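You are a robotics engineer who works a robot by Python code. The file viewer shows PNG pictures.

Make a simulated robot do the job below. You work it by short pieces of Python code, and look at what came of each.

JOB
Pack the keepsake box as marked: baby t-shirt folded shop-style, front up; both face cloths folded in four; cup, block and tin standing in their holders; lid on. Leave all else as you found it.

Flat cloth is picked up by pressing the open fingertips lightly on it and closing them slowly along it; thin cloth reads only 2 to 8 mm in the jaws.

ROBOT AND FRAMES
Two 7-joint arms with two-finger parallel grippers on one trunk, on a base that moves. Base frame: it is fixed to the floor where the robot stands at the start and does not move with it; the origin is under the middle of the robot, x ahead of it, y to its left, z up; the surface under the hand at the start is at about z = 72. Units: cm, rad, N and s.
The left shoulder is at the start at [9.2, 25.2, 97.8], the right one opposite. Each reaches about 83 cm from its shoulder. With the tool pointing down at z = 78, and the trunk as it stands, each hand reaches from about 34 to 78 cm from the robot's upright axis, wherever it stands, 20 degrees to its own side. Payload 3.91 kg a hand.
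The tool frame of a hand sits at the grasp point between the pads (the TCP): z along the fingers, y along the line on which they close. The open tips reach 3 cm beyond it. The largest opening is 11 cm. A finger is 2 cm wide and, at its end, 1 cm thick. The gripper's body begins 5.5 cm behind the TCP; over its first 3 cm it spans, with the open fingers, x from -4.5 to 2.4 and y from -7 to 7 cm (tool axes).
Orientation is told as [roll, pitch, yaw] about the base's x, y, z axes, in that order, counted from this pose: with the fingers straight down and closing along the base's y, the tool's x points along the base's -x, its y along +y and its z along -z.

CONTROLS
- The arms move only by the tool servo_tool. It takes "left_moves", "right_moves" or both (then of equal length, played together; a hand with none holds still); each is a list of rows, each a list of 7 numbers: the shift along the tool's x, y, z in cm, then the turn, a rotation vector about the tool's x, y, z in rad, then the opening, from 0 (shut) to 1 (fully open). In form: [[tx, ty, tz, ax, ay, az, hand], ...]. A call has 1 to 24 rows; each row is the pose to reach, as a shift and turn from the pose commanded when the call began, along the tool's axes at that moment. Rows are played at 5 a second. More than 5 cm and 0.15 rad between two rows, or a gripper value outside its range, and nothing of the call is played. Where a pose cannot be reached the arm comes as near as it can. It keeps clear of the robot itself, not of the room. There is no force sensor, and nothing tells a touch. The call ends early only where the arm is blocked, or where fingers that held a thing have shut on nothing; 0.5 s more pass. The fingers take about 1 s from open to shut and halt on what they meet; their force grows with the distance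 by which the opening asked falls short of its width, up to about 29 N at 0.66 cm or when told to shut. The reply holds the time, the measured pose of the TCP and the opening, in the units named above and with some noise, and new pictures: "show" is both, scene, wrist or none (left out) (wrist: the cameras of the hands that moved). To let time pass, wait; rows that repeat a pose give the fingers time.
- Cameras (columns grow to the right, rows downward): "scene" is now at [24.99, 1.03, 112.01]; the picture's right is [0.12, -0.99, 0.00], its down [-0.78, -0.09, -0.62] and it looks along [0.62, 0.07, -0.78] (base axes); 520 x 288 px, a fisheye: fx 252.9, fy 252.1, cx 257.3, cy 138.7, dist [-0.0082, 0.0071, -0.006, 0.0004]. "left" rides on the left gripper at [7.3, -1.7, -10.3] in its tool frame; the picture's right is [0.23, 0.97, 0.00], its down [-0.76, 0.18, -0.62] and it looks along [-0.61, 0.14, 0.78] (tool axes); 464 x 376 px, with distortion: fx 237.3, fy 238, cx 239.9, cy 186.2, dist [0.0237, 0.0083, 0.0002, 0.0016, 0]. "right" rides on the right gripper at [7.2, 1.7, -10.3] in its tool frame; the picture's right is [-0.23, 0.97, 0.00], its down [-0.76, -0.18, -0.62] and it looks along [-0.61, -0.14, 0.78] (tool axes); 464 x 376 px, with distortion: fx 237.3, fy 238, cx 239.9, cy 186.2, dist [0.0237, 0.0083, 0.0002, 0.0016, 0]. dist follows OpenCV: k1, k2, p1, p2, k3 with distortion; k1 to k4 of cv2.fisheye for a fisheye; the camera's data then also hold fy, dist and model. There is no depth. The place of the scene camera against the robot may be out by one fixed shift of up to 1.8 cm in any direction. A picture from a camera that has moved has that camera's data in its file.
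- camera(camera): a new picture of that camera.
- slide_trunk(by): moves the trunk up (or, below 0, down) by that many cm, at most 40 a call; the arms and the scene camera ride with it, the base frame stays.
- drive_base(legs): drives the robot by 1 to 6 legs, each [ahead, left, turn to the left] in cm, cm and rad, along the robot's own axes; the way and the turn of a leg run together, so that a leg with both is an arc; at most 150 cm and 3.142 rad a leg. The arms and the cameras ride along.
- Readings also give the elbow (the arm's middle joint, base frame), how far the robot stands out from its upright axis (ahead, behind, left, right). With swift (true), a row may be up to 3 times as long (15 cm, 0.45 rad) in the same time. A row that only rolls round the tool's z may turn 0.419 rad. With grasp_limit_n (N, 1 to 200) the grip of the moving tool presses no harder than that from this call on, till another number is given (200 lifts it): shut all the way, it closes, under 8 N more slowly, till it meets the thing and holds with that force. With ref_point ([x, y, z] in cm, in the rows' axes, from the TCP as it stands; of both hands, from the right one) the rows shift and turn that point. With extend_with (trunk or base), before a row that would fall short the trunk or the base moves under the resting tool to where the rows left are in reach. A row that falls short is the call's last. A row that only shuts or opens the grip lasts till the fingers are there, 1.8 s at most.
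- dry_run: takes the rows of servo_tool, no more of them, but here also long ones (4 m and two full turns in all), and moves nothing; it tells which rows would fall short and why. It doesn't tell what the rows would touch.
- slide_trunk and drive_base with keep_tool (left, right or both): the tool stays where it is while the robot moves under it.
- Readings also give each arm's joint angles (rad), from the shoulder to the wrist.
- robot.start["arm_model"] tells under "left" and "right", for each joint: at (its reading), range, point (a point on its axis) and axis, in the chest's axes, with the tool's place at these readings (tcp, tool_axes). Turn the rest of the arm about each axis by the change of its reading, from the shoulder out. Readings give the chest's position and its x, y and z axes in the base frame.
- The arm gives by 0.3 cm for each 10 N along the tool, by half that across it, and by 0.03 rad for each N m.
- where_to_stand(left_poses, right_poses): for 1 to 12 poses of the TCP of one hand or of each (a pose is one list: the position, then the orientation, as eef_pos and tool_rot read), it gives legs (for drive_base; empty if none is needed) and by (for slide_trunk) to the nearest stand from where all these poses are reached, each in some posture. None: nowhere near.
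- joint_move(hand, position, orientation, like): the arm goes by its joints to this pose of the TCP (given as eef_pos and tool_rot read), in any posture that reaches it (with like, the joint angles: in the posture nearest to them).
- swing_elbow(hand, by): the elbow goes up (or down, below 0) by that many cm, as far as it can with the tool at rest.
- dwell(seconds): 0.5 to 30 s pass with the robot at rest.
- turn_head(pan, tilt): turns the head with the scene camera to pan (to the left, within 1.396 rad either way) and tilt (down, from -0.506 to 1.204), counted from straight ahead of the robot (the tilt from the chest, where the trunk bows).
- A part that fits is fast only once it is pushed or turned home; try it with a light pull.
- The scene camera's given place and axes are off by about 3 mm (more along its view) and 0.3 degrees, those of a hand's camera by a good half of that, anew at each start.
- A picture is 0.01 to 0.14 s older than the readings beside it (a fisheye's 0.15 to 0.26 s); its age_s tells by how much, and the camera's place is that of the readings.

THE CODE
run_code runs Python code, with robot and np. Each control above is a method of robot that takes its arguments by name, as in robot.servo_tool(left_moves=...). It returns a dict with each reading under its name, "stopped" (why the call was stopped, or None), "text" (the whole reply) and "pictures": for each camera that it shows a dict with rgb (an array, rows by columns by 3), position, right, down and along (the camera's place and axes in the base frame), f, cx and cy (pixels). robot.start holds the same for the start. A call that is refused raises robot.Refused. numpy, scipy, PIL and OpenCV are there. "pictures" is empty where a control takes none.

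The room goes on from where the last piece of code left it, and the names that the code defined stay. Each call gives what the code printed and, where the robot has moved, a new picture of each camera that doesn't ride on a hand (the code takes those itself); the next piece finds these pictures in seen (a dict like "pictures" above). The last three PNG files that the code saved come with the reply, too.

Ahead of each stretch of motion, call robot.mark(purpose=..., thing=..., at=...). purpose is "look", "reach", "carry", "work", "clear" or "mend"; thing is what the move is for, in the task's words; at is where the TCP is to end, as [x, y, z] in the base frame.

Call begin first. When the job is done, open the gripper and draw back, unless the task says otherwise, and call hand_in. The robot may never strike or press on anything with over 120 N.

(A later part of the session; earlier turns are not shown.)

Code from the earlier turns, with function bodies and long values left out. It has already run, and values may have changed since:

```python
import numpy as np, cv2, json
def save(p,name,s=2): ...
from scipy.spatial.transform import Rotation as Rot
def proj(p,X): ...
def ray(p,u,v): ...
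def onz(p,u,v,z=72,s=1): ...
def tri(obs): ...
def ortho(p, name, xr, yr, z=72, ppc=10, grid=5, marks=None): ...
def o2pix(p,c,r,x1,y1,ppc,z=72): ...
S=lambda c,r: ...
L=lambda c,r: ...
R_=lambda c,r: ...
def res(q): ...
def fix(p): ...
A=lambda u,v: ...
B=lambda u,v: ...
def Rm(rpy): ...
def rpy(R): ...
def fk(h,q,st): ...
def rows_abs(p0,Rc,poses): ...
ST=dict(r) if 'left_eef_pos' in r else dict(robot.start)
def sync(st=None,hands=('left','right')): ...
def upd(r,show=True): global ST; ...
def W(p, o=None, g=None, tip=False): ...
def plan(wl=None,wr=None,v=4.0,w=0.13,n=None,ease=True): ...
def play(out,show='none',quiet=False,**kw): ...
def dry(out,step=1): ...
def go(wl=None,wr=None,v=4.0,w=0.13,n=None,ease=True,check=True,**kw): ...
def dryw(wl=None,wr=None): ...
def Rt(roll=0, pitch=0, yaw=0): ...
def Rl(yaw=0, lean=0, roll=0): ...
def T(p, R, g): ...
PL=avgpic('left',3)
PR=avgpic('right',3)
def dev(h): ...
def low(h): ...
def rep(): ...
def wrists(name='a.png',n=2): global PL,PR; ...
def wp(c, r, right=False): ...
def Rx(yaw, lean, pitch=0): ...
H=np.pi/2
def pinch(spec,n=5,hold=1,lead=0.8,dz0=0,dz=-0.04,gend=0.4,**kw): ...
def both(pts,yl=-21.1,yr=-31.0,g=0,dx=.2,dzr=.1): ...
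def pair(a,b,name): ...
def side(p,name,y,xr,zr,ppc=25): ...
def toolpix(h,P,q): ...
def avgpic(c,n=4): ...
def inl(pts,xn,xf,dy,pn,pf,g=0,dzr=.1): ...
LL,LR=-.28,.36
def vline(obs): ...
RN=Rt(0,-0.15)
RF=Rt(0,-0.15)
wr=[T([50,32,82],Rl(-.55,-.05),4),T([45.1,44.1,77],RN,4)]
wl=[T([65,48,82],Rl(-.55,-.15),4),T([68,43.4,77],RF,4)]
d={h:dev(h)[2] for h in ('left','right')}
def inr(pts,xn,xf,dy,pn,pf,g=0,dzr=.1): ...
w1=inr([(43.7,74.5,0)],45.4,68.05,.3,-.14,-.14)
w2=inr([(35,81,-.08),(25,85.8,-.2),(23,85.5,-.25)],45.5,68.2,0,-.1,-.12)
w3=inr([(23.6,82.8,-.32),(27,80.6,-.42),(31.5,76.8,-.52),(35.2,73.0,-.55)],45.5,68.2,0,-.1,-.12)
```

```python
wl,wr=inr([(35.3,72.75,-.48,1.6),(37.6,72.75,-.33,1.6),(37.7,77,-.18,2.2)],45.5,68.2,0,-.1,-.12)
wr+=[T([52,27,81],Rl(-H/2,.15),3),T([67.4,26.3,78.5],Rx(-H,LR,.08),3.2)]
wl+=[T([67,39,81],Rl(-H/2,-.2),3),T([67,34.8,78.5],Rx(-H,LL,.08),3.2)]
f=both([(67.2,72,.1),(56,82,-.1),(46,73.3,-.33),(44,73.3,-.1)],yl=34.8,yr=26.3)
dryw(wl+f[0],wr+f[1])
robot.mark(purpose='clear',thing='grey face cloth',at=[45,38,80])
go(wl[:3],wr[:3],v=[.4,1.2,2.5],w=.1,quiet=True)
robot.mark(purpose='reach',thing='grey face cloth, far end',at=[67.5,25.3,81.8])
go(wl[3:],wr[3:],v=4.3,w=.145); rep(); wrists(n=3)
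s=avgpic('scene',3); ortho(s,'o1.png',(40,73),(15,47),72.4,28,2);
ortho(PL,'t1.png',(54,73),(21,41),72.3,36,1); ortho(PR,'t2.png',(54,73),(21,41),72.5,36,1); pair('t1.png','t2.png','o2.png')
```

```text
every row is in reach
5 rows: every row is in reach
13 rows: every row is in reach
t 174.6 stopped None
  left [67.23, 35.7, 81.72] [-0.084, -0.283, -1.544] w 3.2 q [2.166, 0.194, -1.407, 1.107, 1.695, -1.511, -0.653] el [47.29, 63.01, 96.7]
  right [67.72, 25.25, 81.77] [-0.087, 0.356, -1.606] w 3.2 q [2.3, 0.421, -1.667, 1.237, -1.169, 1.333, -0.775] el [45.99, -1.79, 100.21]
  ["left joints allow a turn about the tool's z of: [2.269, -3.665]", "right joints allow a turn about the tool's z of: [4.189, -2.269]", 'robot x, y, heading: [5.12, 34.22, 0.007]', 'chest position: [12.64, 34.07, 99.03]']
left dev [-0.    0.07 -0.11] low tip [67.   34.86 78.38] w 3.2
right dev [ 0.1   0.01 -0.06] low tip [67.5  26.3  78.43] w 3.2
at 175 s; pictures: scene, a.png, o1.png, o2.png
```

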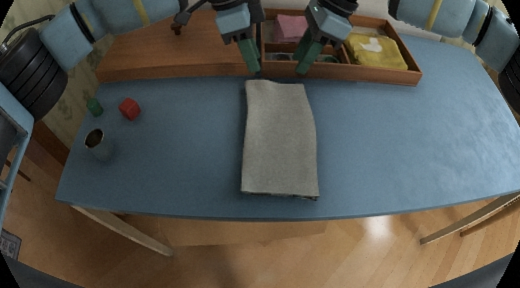

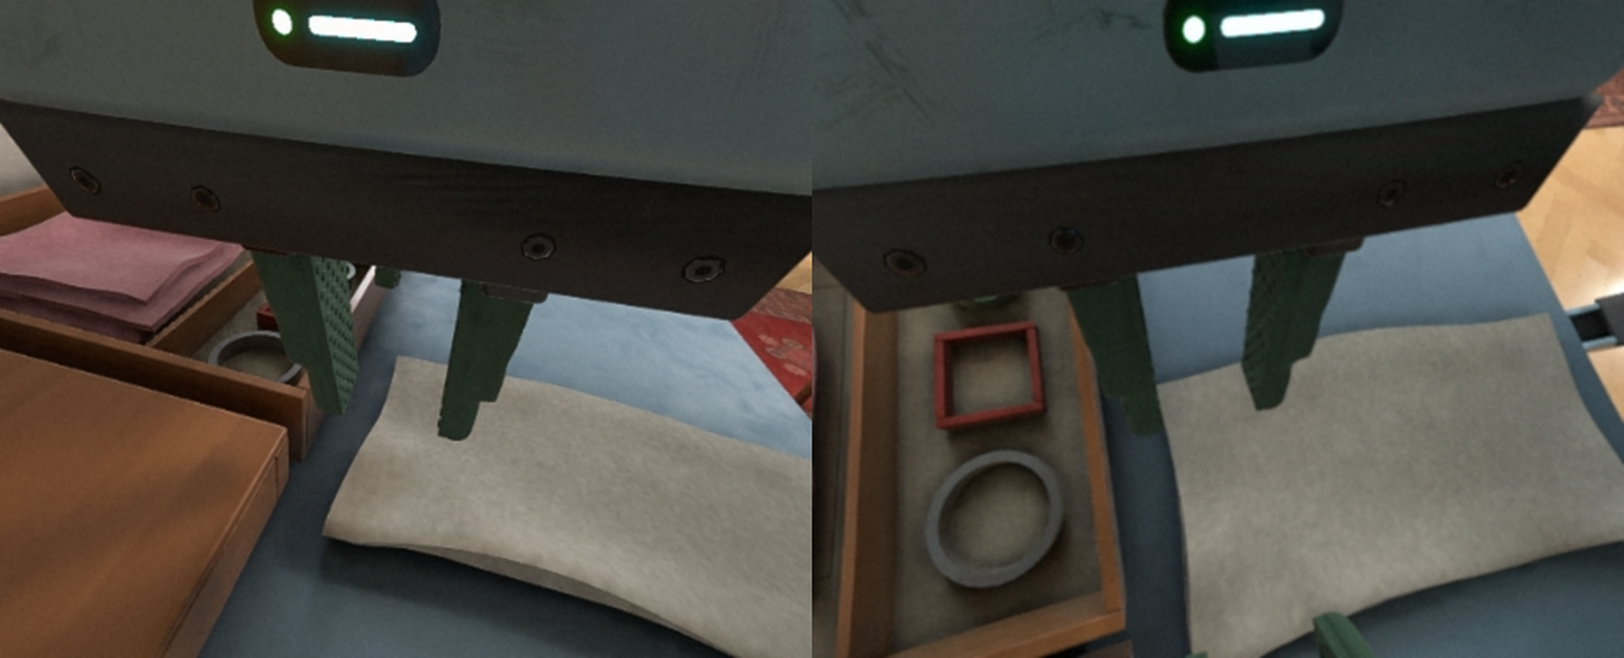

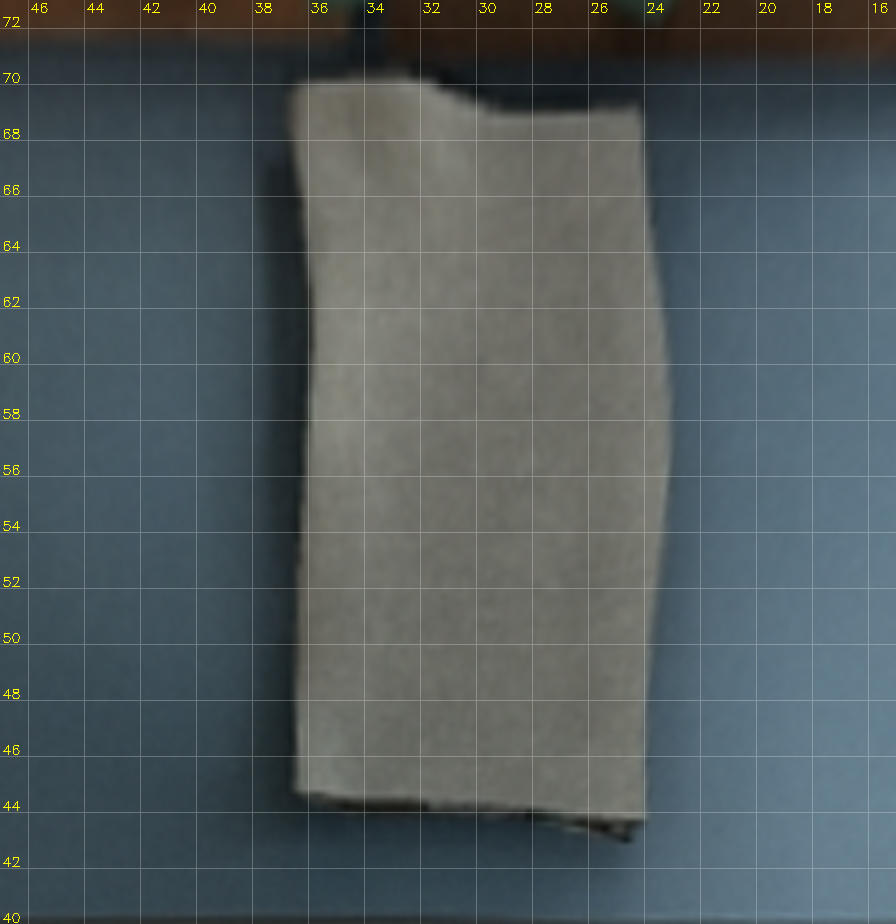

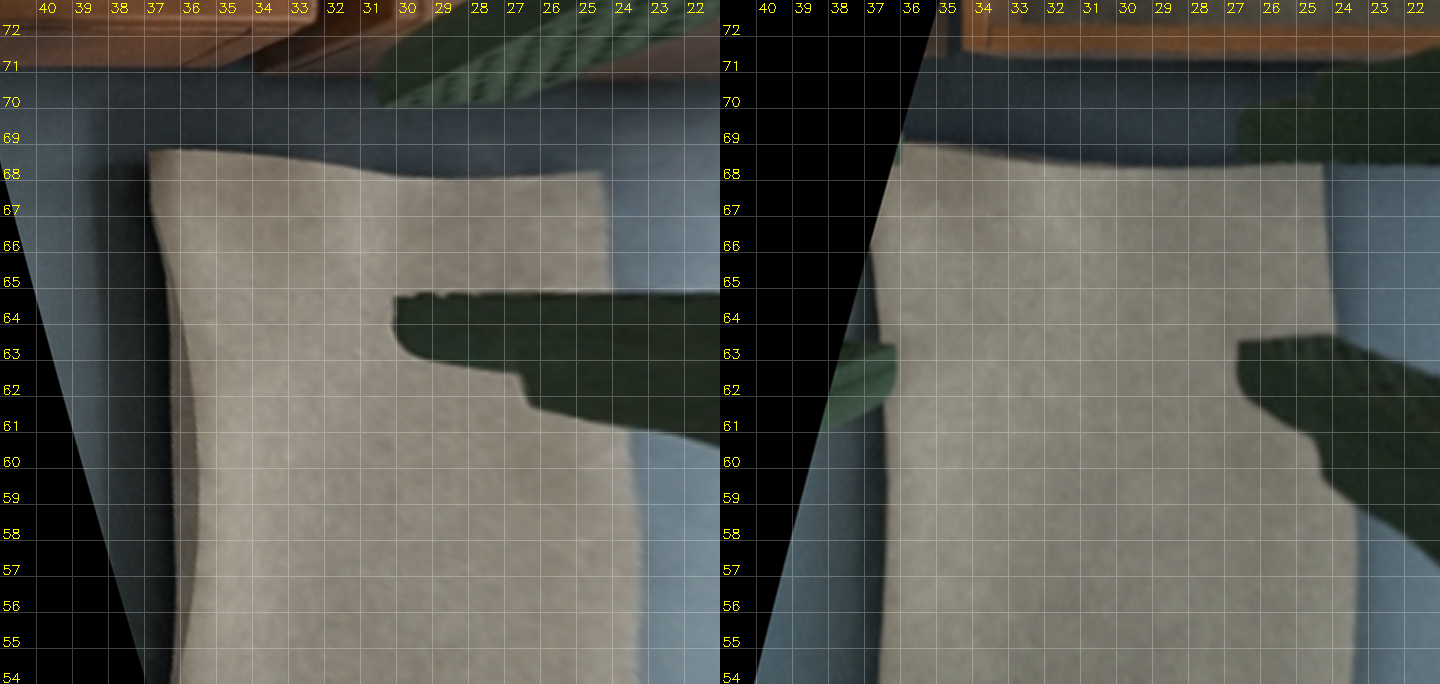

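```python
RL_=Rx(-H,LL,.06); RR_=Rx(-H,LR,.1)
go([T([67.2,34.75,77.2],RL_,3.2),T([67.4,34.75,73.4],RL_,3.2),T([67.4,34.75,71.8],RL_,3.2)],[T([67.0,26.7,77.3],RR_,3.55),T([66.9,26.7,73.5],RR_,3.55),T([66.9,26.7,71.92],RR_,3.55)],v=[2,2.5,0.9],quiet=True)
rep(); wrists()
```

```text
5 rows: every row is in reach
left dev [0.06 0.02 0.13] low tip [67.46 34.75 71.92] w 3.2
right dev [ 0.06 -0.01  0.09] low tip [66.96 26.68 72.01] w 3.51
at 176 s; pictures: scene, a.png
```

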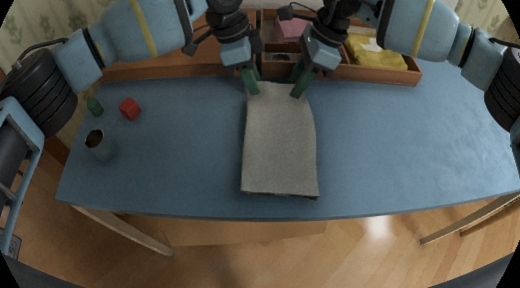

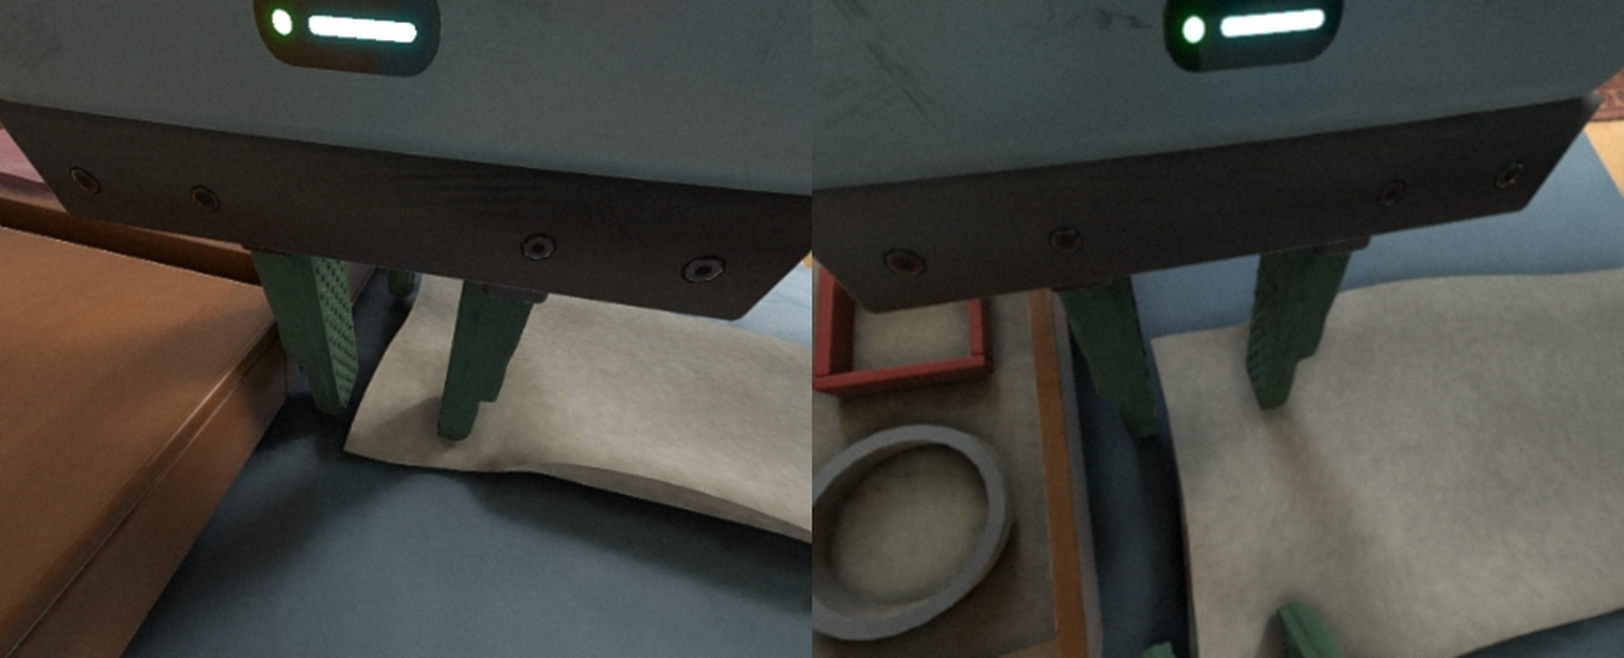

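```python
robot.mark(purpose='work',thing='grey face cloth, pinch the far edge',at=[66,25.7,75.2])
pinch({'left':-0.85,'right':-0.85},n=7,dz=-.05,gend=0.7); rep(); wrists('c.png')
if min(ST['left_gripper_width'],ST['right_gripper_width'])>0.25:
    kw=dict(yl=34.75,yr=26.7,dx=-.3)
    robot.mark(purpose='work',thing='grey face cloth, fold in four',at=[45,25.7,76.3])
    go(*both([(65.6,73.4,.07),(62,77,0),(58,80.5,-.1)],**kw),v=2.0); rep(); wrists()
    s=avgpic('scene',2); ortho(s,'o1.png',(40,62),(18,42),72.4,28,2);
```

```text
left dev [ 0.01 -0.21  0.4 ] low tip [66.35 34.52 72.23] w 0.62
right dev [-0.02  0.11  0.26] low tip [65.68 26.82 72.27] w 0.62
8 rows: every row is in reach
t 184.8 stopped None
  left [58.03, 35.4, 83.53] [0.103, -0.286, -1.604] w 0.39 q [2.204, 0.398, -1.442, 1.728, 1.557, -1.393, -0.265] el [45.9, 69.59, 97.8]
  right [57.45, 25.77, 83.7] [0.106, 0.366, -1.534] w 0.59 q [2.405, 0.654, -1.7, 1.88, -1.391, 1.134, -0.38] el [42.28, -8.81, 102.69]
  ["left joints allow a turn about the tool's z of: [2.618, -3.142]", "right joints allow a turn about the tool's z of: [3.665, -2.618]", 'robot x, y, heading: [5.12, 34.22, 0.007]', 'chest position: [12.64, 34.06, 98.98]']
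left dev [ 0.02 -0.18 -0.08] low tip [58.31 34.55 80.3 ] w 0.39
right dev [ 0.03  0.13 -0.11] low tip [57.73 26.85 80.46] w 0.59
at 185 s; pictures: scene, c.png, a.png, o1.png
```

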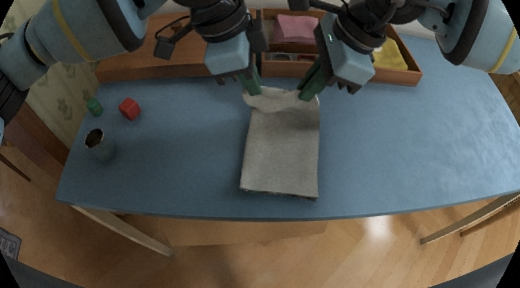

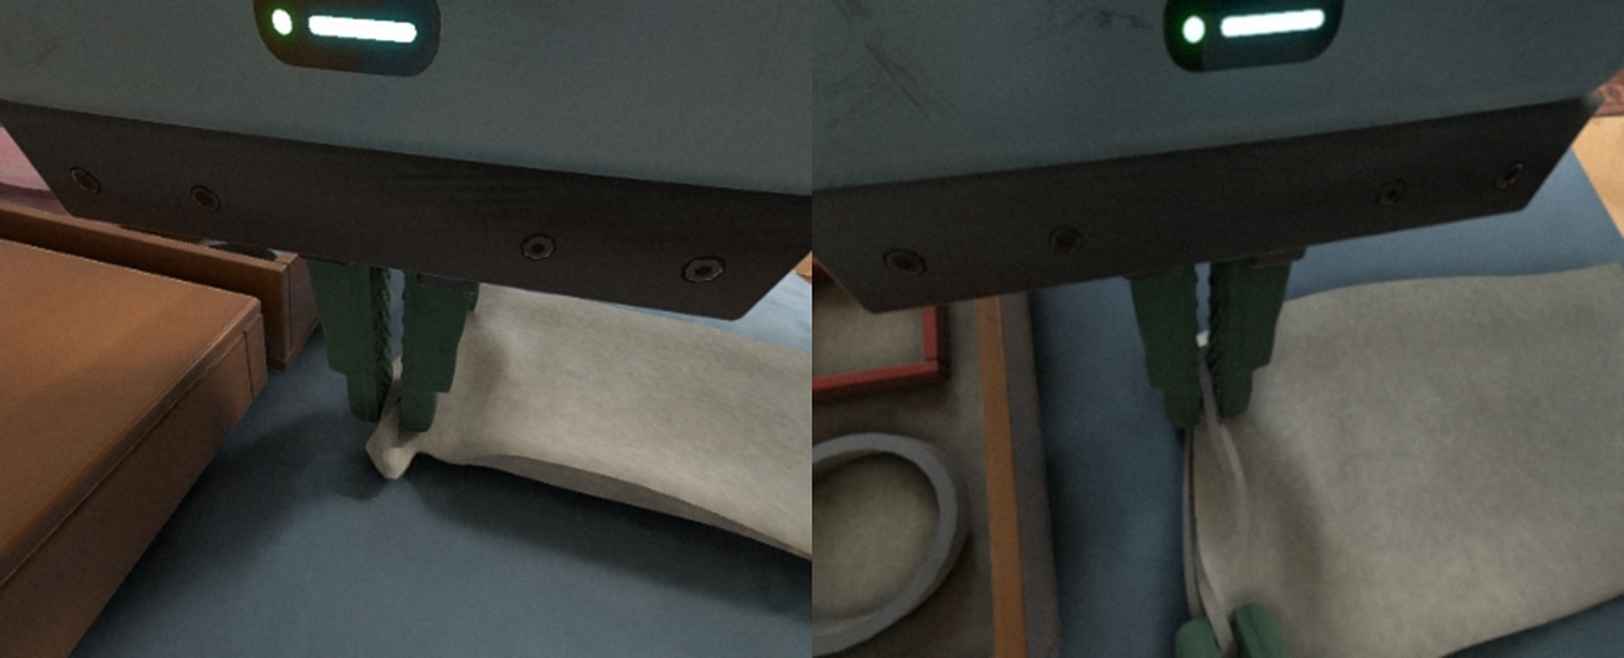

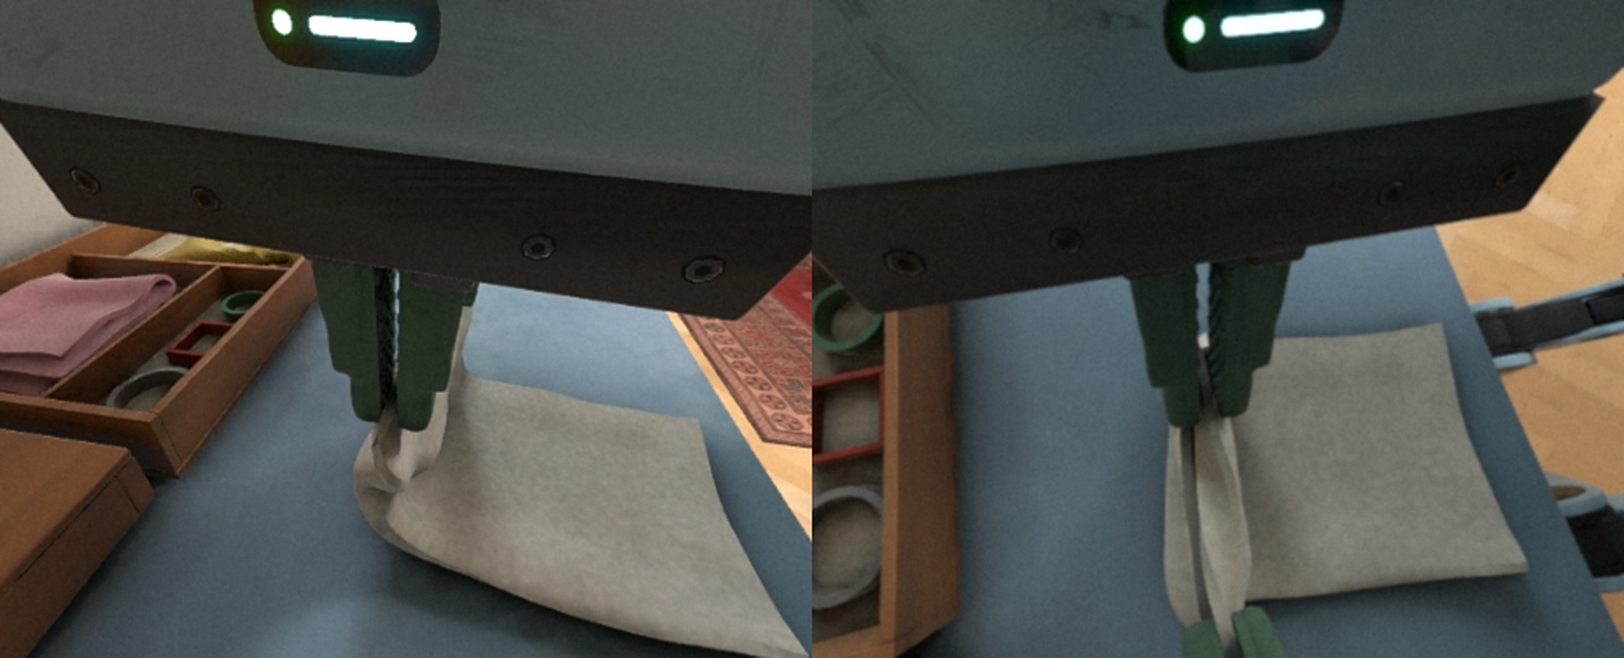

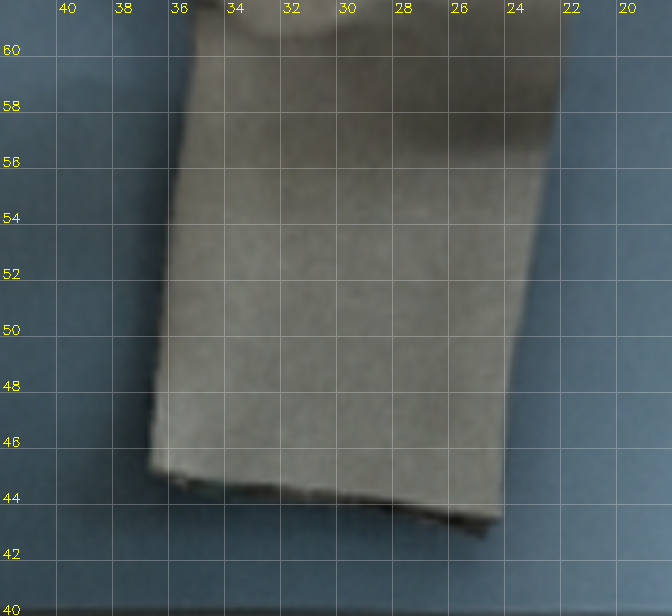

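```python
w1=both([(53.3,80.3,-.18)],yl=34.65,yr=26.6,dx=-.35); w2=both([(48.6,77.0,-.27),(45.25,73.4,-.33)],yl=34.6,yr=26.5,dx=-.4)
go(w1[0]+w2[0],w1[1]+w2[1],v=1.8); rep(); wrists()
ortho(PL,'t1.png',(40,60),(20,40),72.8,36,1); ortho(PR,'t2.png',(40,60),(20,40),73,36,1); pair('t1.png','t2.png','o2.png')
s=avgpic('scene',2); ortho(s,'o1.png',(40,62),(18,42),72.8,28,2);
```

```text
10 rows: every row is in reach
t 187.3 stopped None
  left [44.74, 35.22, 76.61] [0.338, -0.274, -1.669] w 0.39 q [2.11, 0.438, -1.623, 2.314, 1.042, -1.381, 0.291] el [45.21, 70.9, 94.49]
  right [44.03, 25.7, 76.84] [0.354, 0.346, -1.443] w 0.55 q [2.323, 0.737, -1.862, 2.491, -2.122, 1.091, 0.271] el [40.98, -11.2, 99.9]
  ["left joints allow a turn about the tool's z of: [3.84, -3.142]", "right joints allow a turn about the tool's z of: [3.316, -3.84]", 'robot x, y, heading: [5.12, 34.22, 0.007]', 'chest position: [12.63, 34.06, 99.1]']
left dev [ 0.02 -0.21  0.09] low tip [45.65 34.36 73.33] w 0.39
right dev [0.09 0.26 0.12] low tip [44.94 26.78 73.54] w 0.55
at 188 s; pictures: scene, a.png, o2.png, o1.png
```

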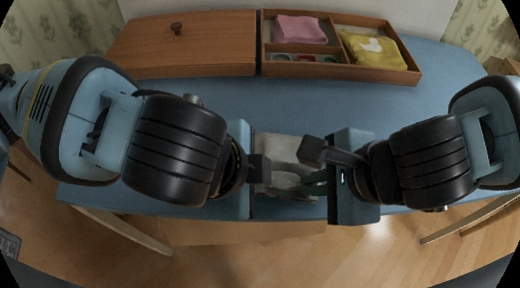

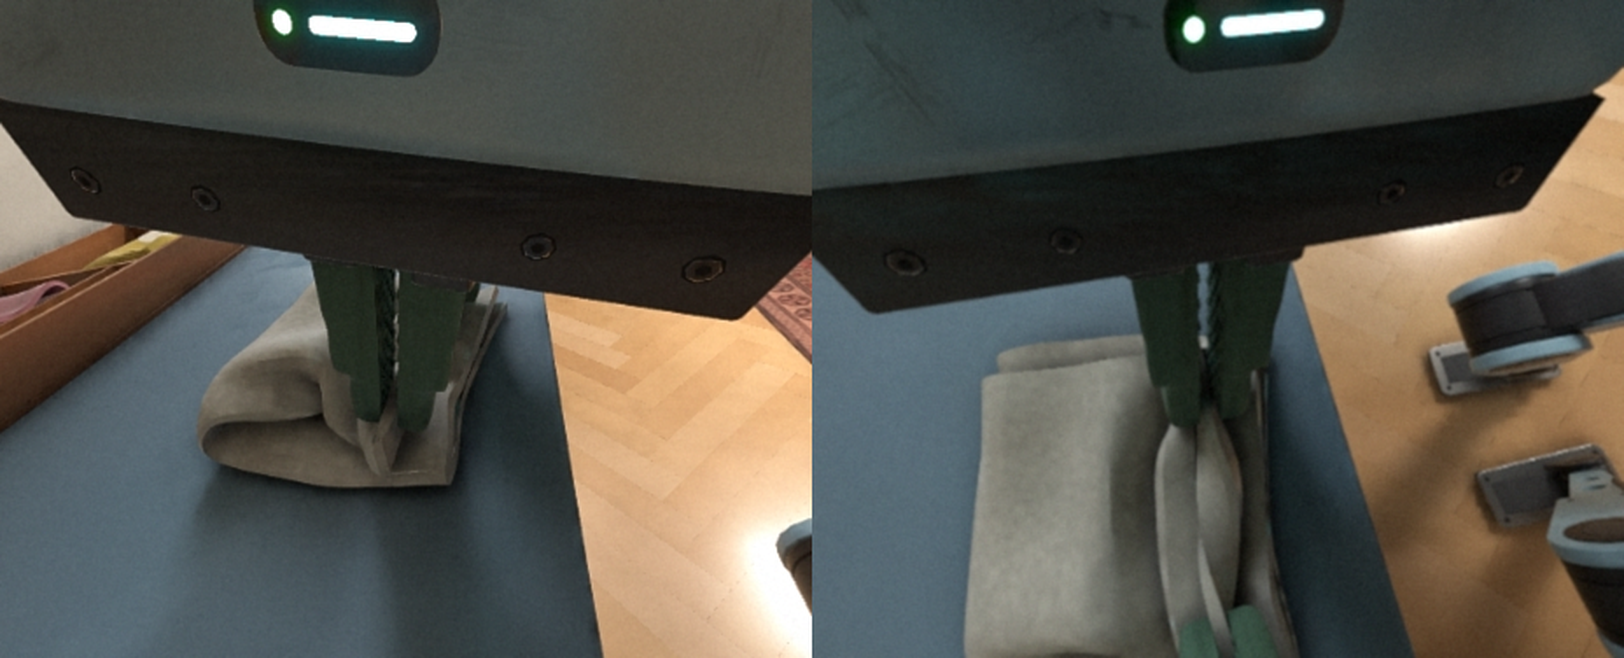

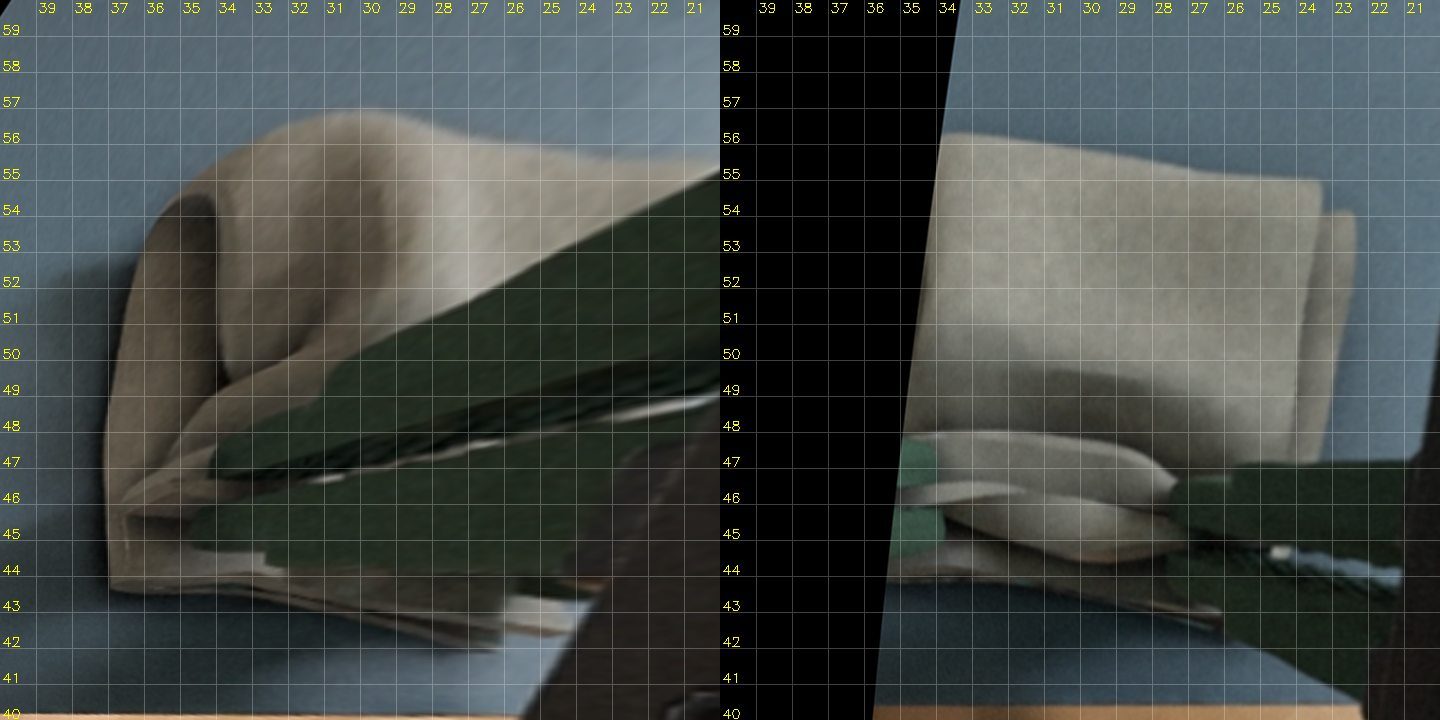

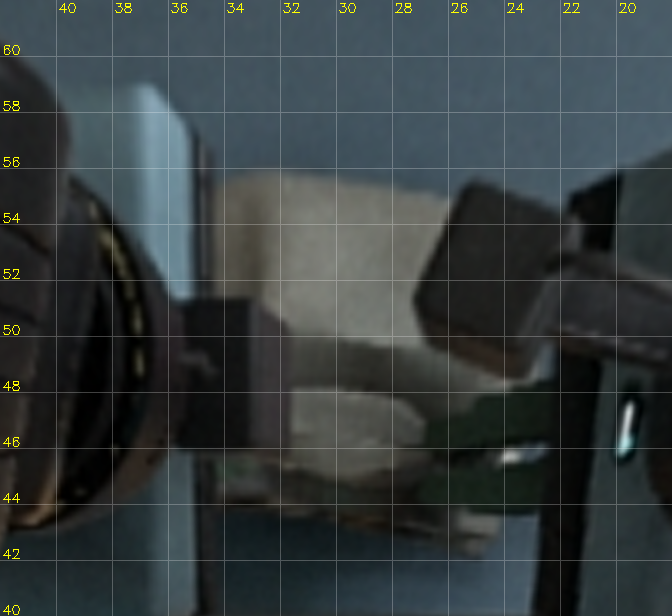

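```python
w1=both([(44.65,73.3,-.26)],yl=34.55,yr=26.6,dx=-.45)
go(*w1,v=.5,w=.05,quiet=True)
robot.mark(purpose='clear',thing='grey face cloth, edge',at=[44,25.7,80])
w1=both([(44.3,73.2,-.2,2.4),(43.2,74.6,-.1,2.6),(44.5,77.5,0,2.8),(53,78.8,.14,3.2)],yl=34.5,yr=26.4,dx=-.4)
go(*w1,v=[.2,1.0,2.5,3.5],w=.1); rep(); wrists(n=3)
ortho(PL,'t1.png',(40,60),(20,40),73,36,1); ortho(PR,'t2.png',(40,60),(20,40),73.1,36,1); pair('t1.png','t2.png','o2.png')
s=avgpic('scene',3); ortho(s,'o1.png',(40,62),(18,42),73,28,2);
```

```text
3 rows: every row is in reach
8 rows: every row is in reach
t 191.3 stopped None
  left [53.82, 35.29, 82.14] [-0.143, -0.279, -1.534] w 3.31 q [2.147, 0.387, -1.417, 1.723, 1.728, -1.466, -0.232] el [45.92, 69.32, 96.21]
  right [53.05, 25.31, 82.32] [-0.152, 0.356, -1.625] w 3.12 q [2.375, 0.665, -1.712, 1.892, -1.197, 1.206, -0.384] el [42.18, -9.1, 102.0]
  ["left joints allow a turn about the tool's z of: [2.793, -3.316]", "right joints allow a turn about the tool's z of: [3.84, -2.618]", 'robot x, y, heading: [5.11, 34.22, 0.007]', 'chest position: [12.62, 34.05, 99.12]']
left dev [ 0.02 -0.04 -0.01] low tip [53.42 34.46 78.69] w 3.31
right dev [ 0.06 -0.03 -0.03] low tip [52.65 26.37 78.87] w 3.12
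at 191 s; pictures: scene, a.png, o2.png, o1.png
```

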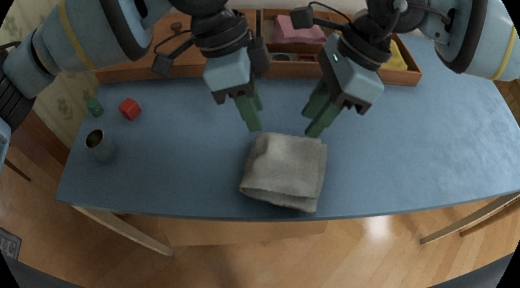

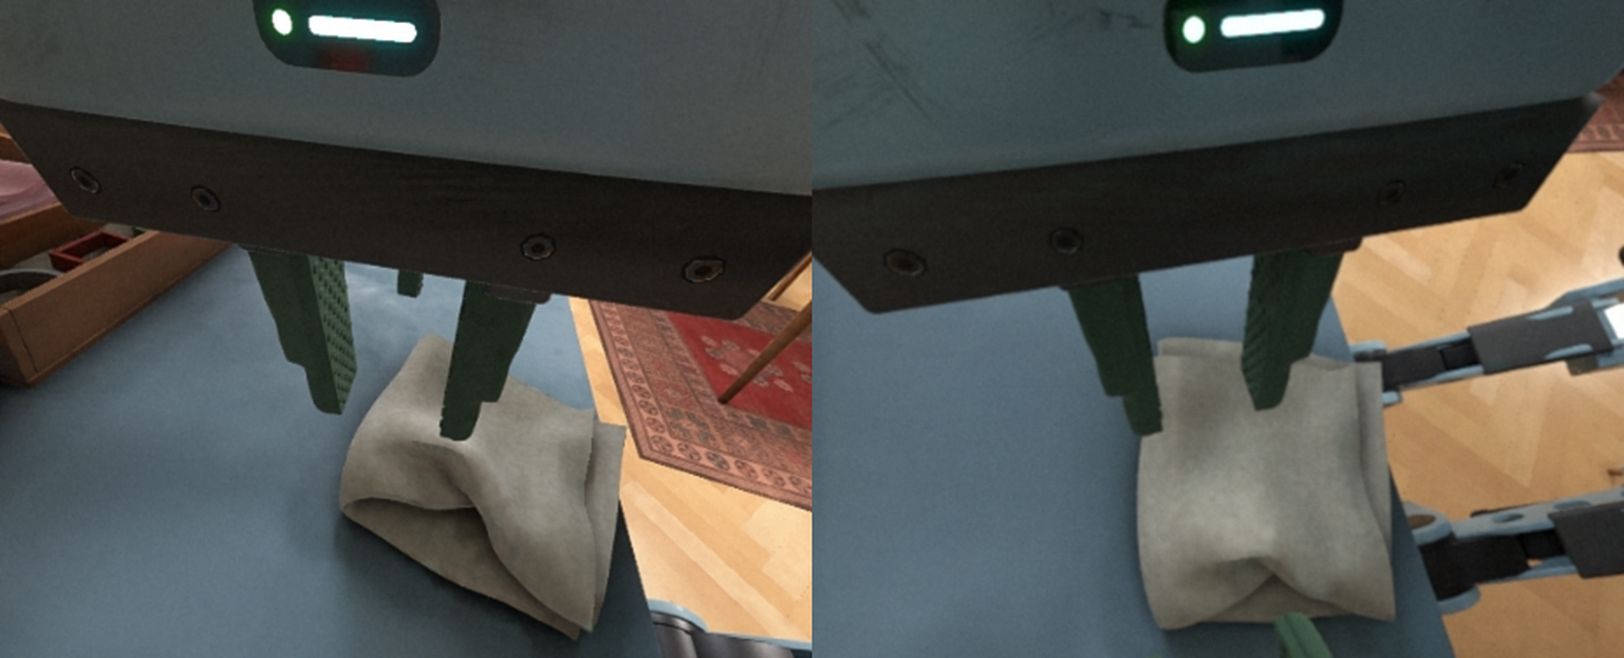

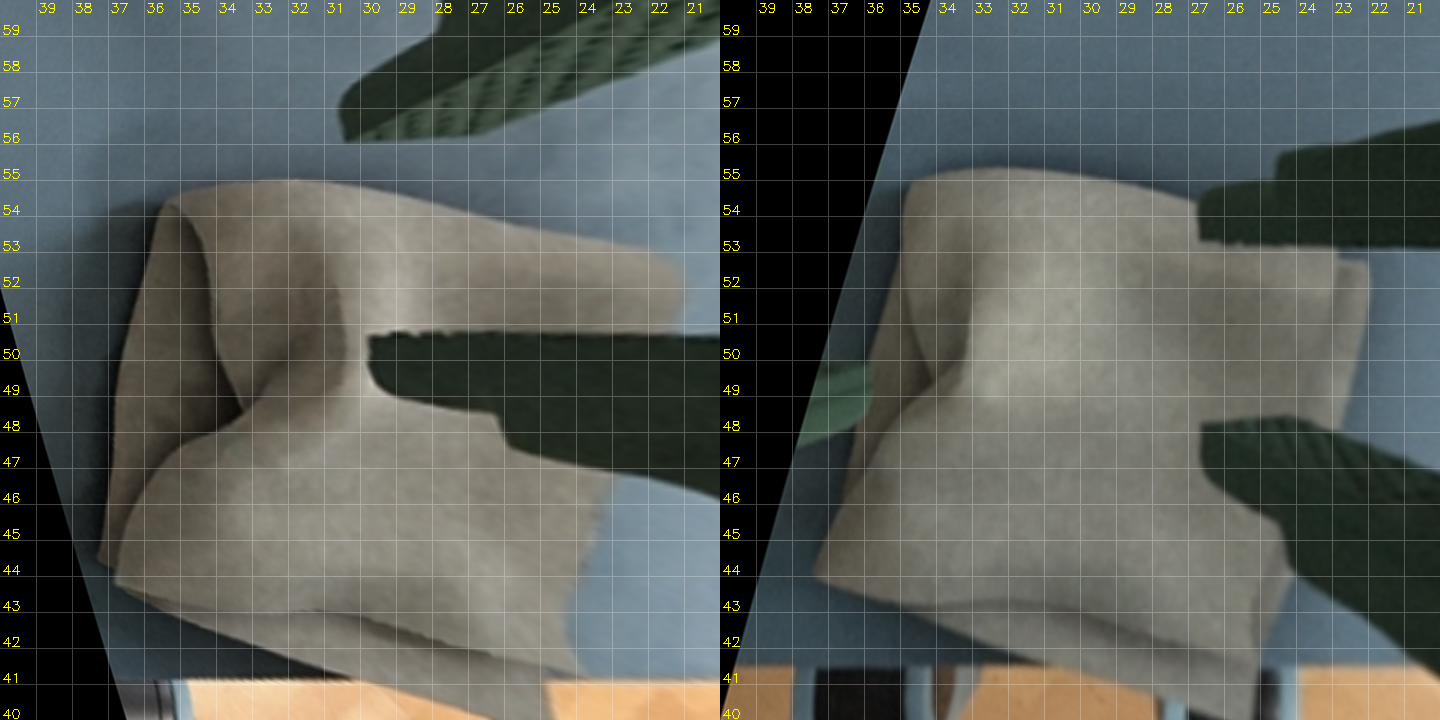

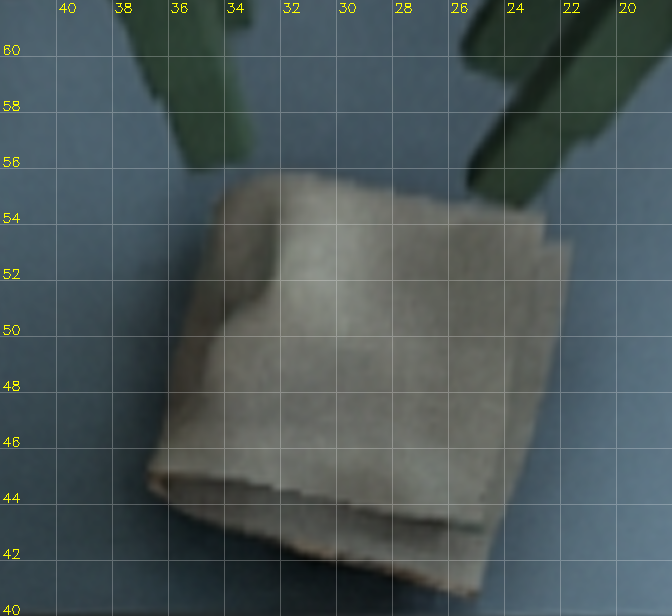

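```python
Rz=lambda a:Rot.from_rotvec([0,0,a]).as_matrix()
RL_=Rz(-.15)@Rx(-H,LL,.15); RR_=Rz(-.15)@Rx(-H,LR,.15)
robot.mark(purpose='reach',thing='grey face cloth, at its fold',at=[52.7,24.4,75.4])
go([T([53.6,33.7,75.5],RL_,3.3),T([53.6,33.7,72.0],RL_,3.3)],[T([52.4,25.45,75.6],RR_,3.6),T([52.4,25.45,72.1],RR_,3.6)],v=[2.0,1.0],quiet=True)
rep(); wrists()
```

```text
7 rows: every row is in reach
left dev [0.04 0.01 0.11] low tip [53.64 33.71 72.12] w 3.31
right dev [ 0.01 -0.    0.21] low tip [52.4  25.45 72.31] w 3.55
at 193 s; pictures: scene, a.png
```

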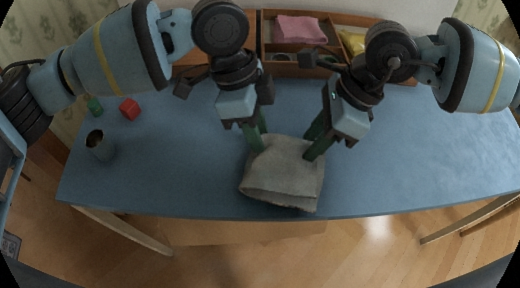

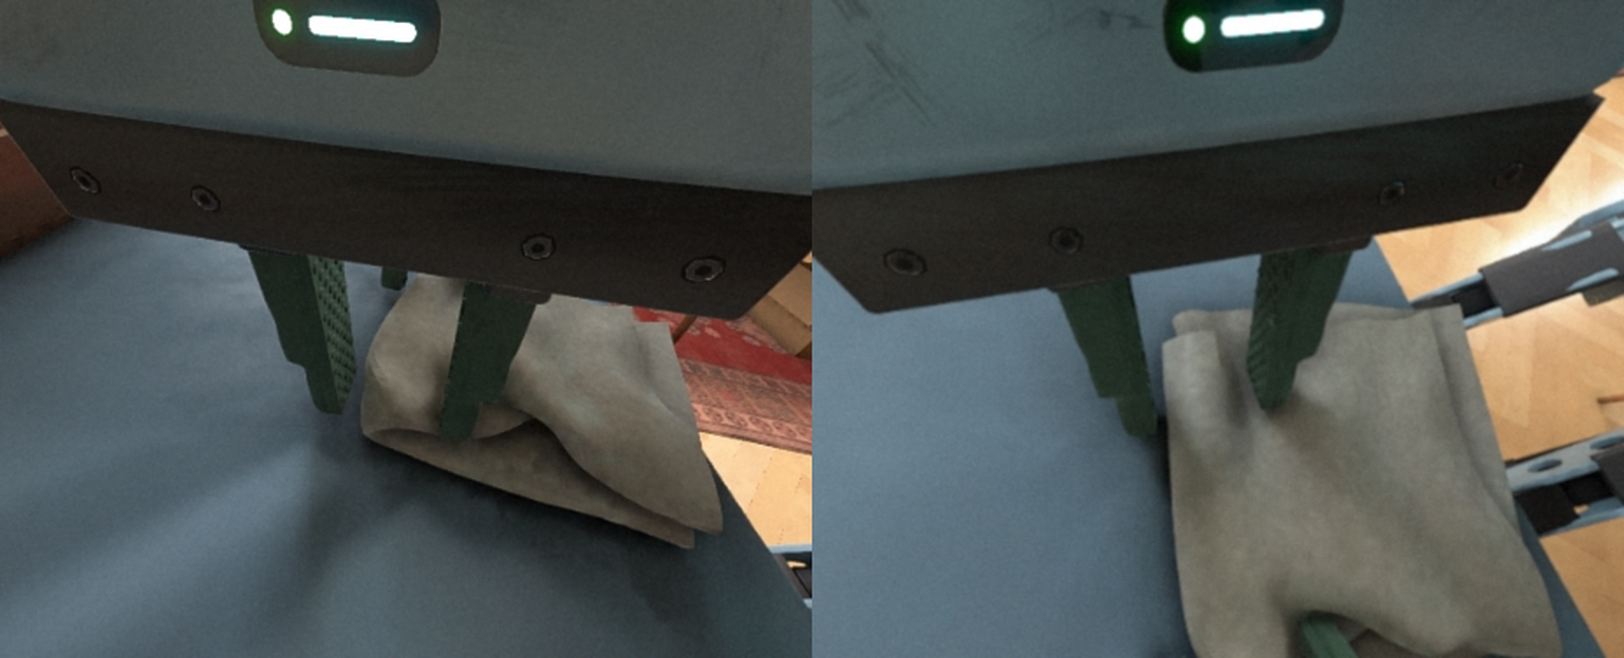

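```python
robot.mark(purpose='work',thing='grey face cloth, pinch the fold',at=[52,24.5,75.6])
pinch({'left':-0.75,'right':-0.75},n=6,dz=0.1,gend=0.9); rep(); wrists('c.png')
if min(ST['left_gripper_width'],ST['right_gripper_width'])>0.35:
    robot.mark(purpose='carry',thing='grey face cloth',at=[92,18,79])
    a,b=low('left'),low('right'); sep=np.linalg.norm((a-b)[:2]-[-.35,.3]); print(sep)
    w2=both([(52.5,82,.0),(60,90,-.2)],yl=29.8+sep/2-.1,yr=29.8-sep/2-.1,dx=.17)
    go([T([a[0],a[1],74.7],RL_,0)]+w2[0],[T([b[0],b[1],74.9],RR_,0)]+w2[1],v=[1.3,2.4,2.8]); rep(); wrists()
    s=avgpic('scene',2); save(s,'b.png',3)
```

```text
left dev [ 0.04 -0.04  0.33] low tip [52.75 33.78 72.61] w 0.9
right dev [0.06 0.13 0.4 ] low tip [51.51 25.74 72.8 ] w 1.01
7.901626414859162
10 rows: every row is in reach
t 198.0 stopped None
  left [59.38, 34.46, 93.13] [0.206, -0.272, -1.627] w 0.66 q [2.361, 0.34, -1.36, 1.648, 1.611, -1.499, -0.274] el [46.01, 67.8, 103.1]
  right [59.72, 24.63, 93.35] [0.209, 0.352, -1.497] w 0.94 q [2.559, 0.651, -1.625, 1.791, -1.295, 1.253, -0.452] el [41.2, -8.8, 107.1]
  ["left joints allow a turn about the tool's z of: [2.618, -3.316]", "right joints allow a turn about the tool's z of: [3.665, -2.443]", 'robot x, y, heading: [5.12, 34.22, 0.007]', 'chest position: [12.66, 34.07, 99.01]']
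left dev [ 0.12 -0.02 -0.01] low tip [59.95 33.64 89.83] w 0.66
right dev [ 0.11 -0.06  0.01] low tip [60.27 25.68 90.02] w 0.94
at 199 s; pictures: scene, c.png, a.png, b.png
```

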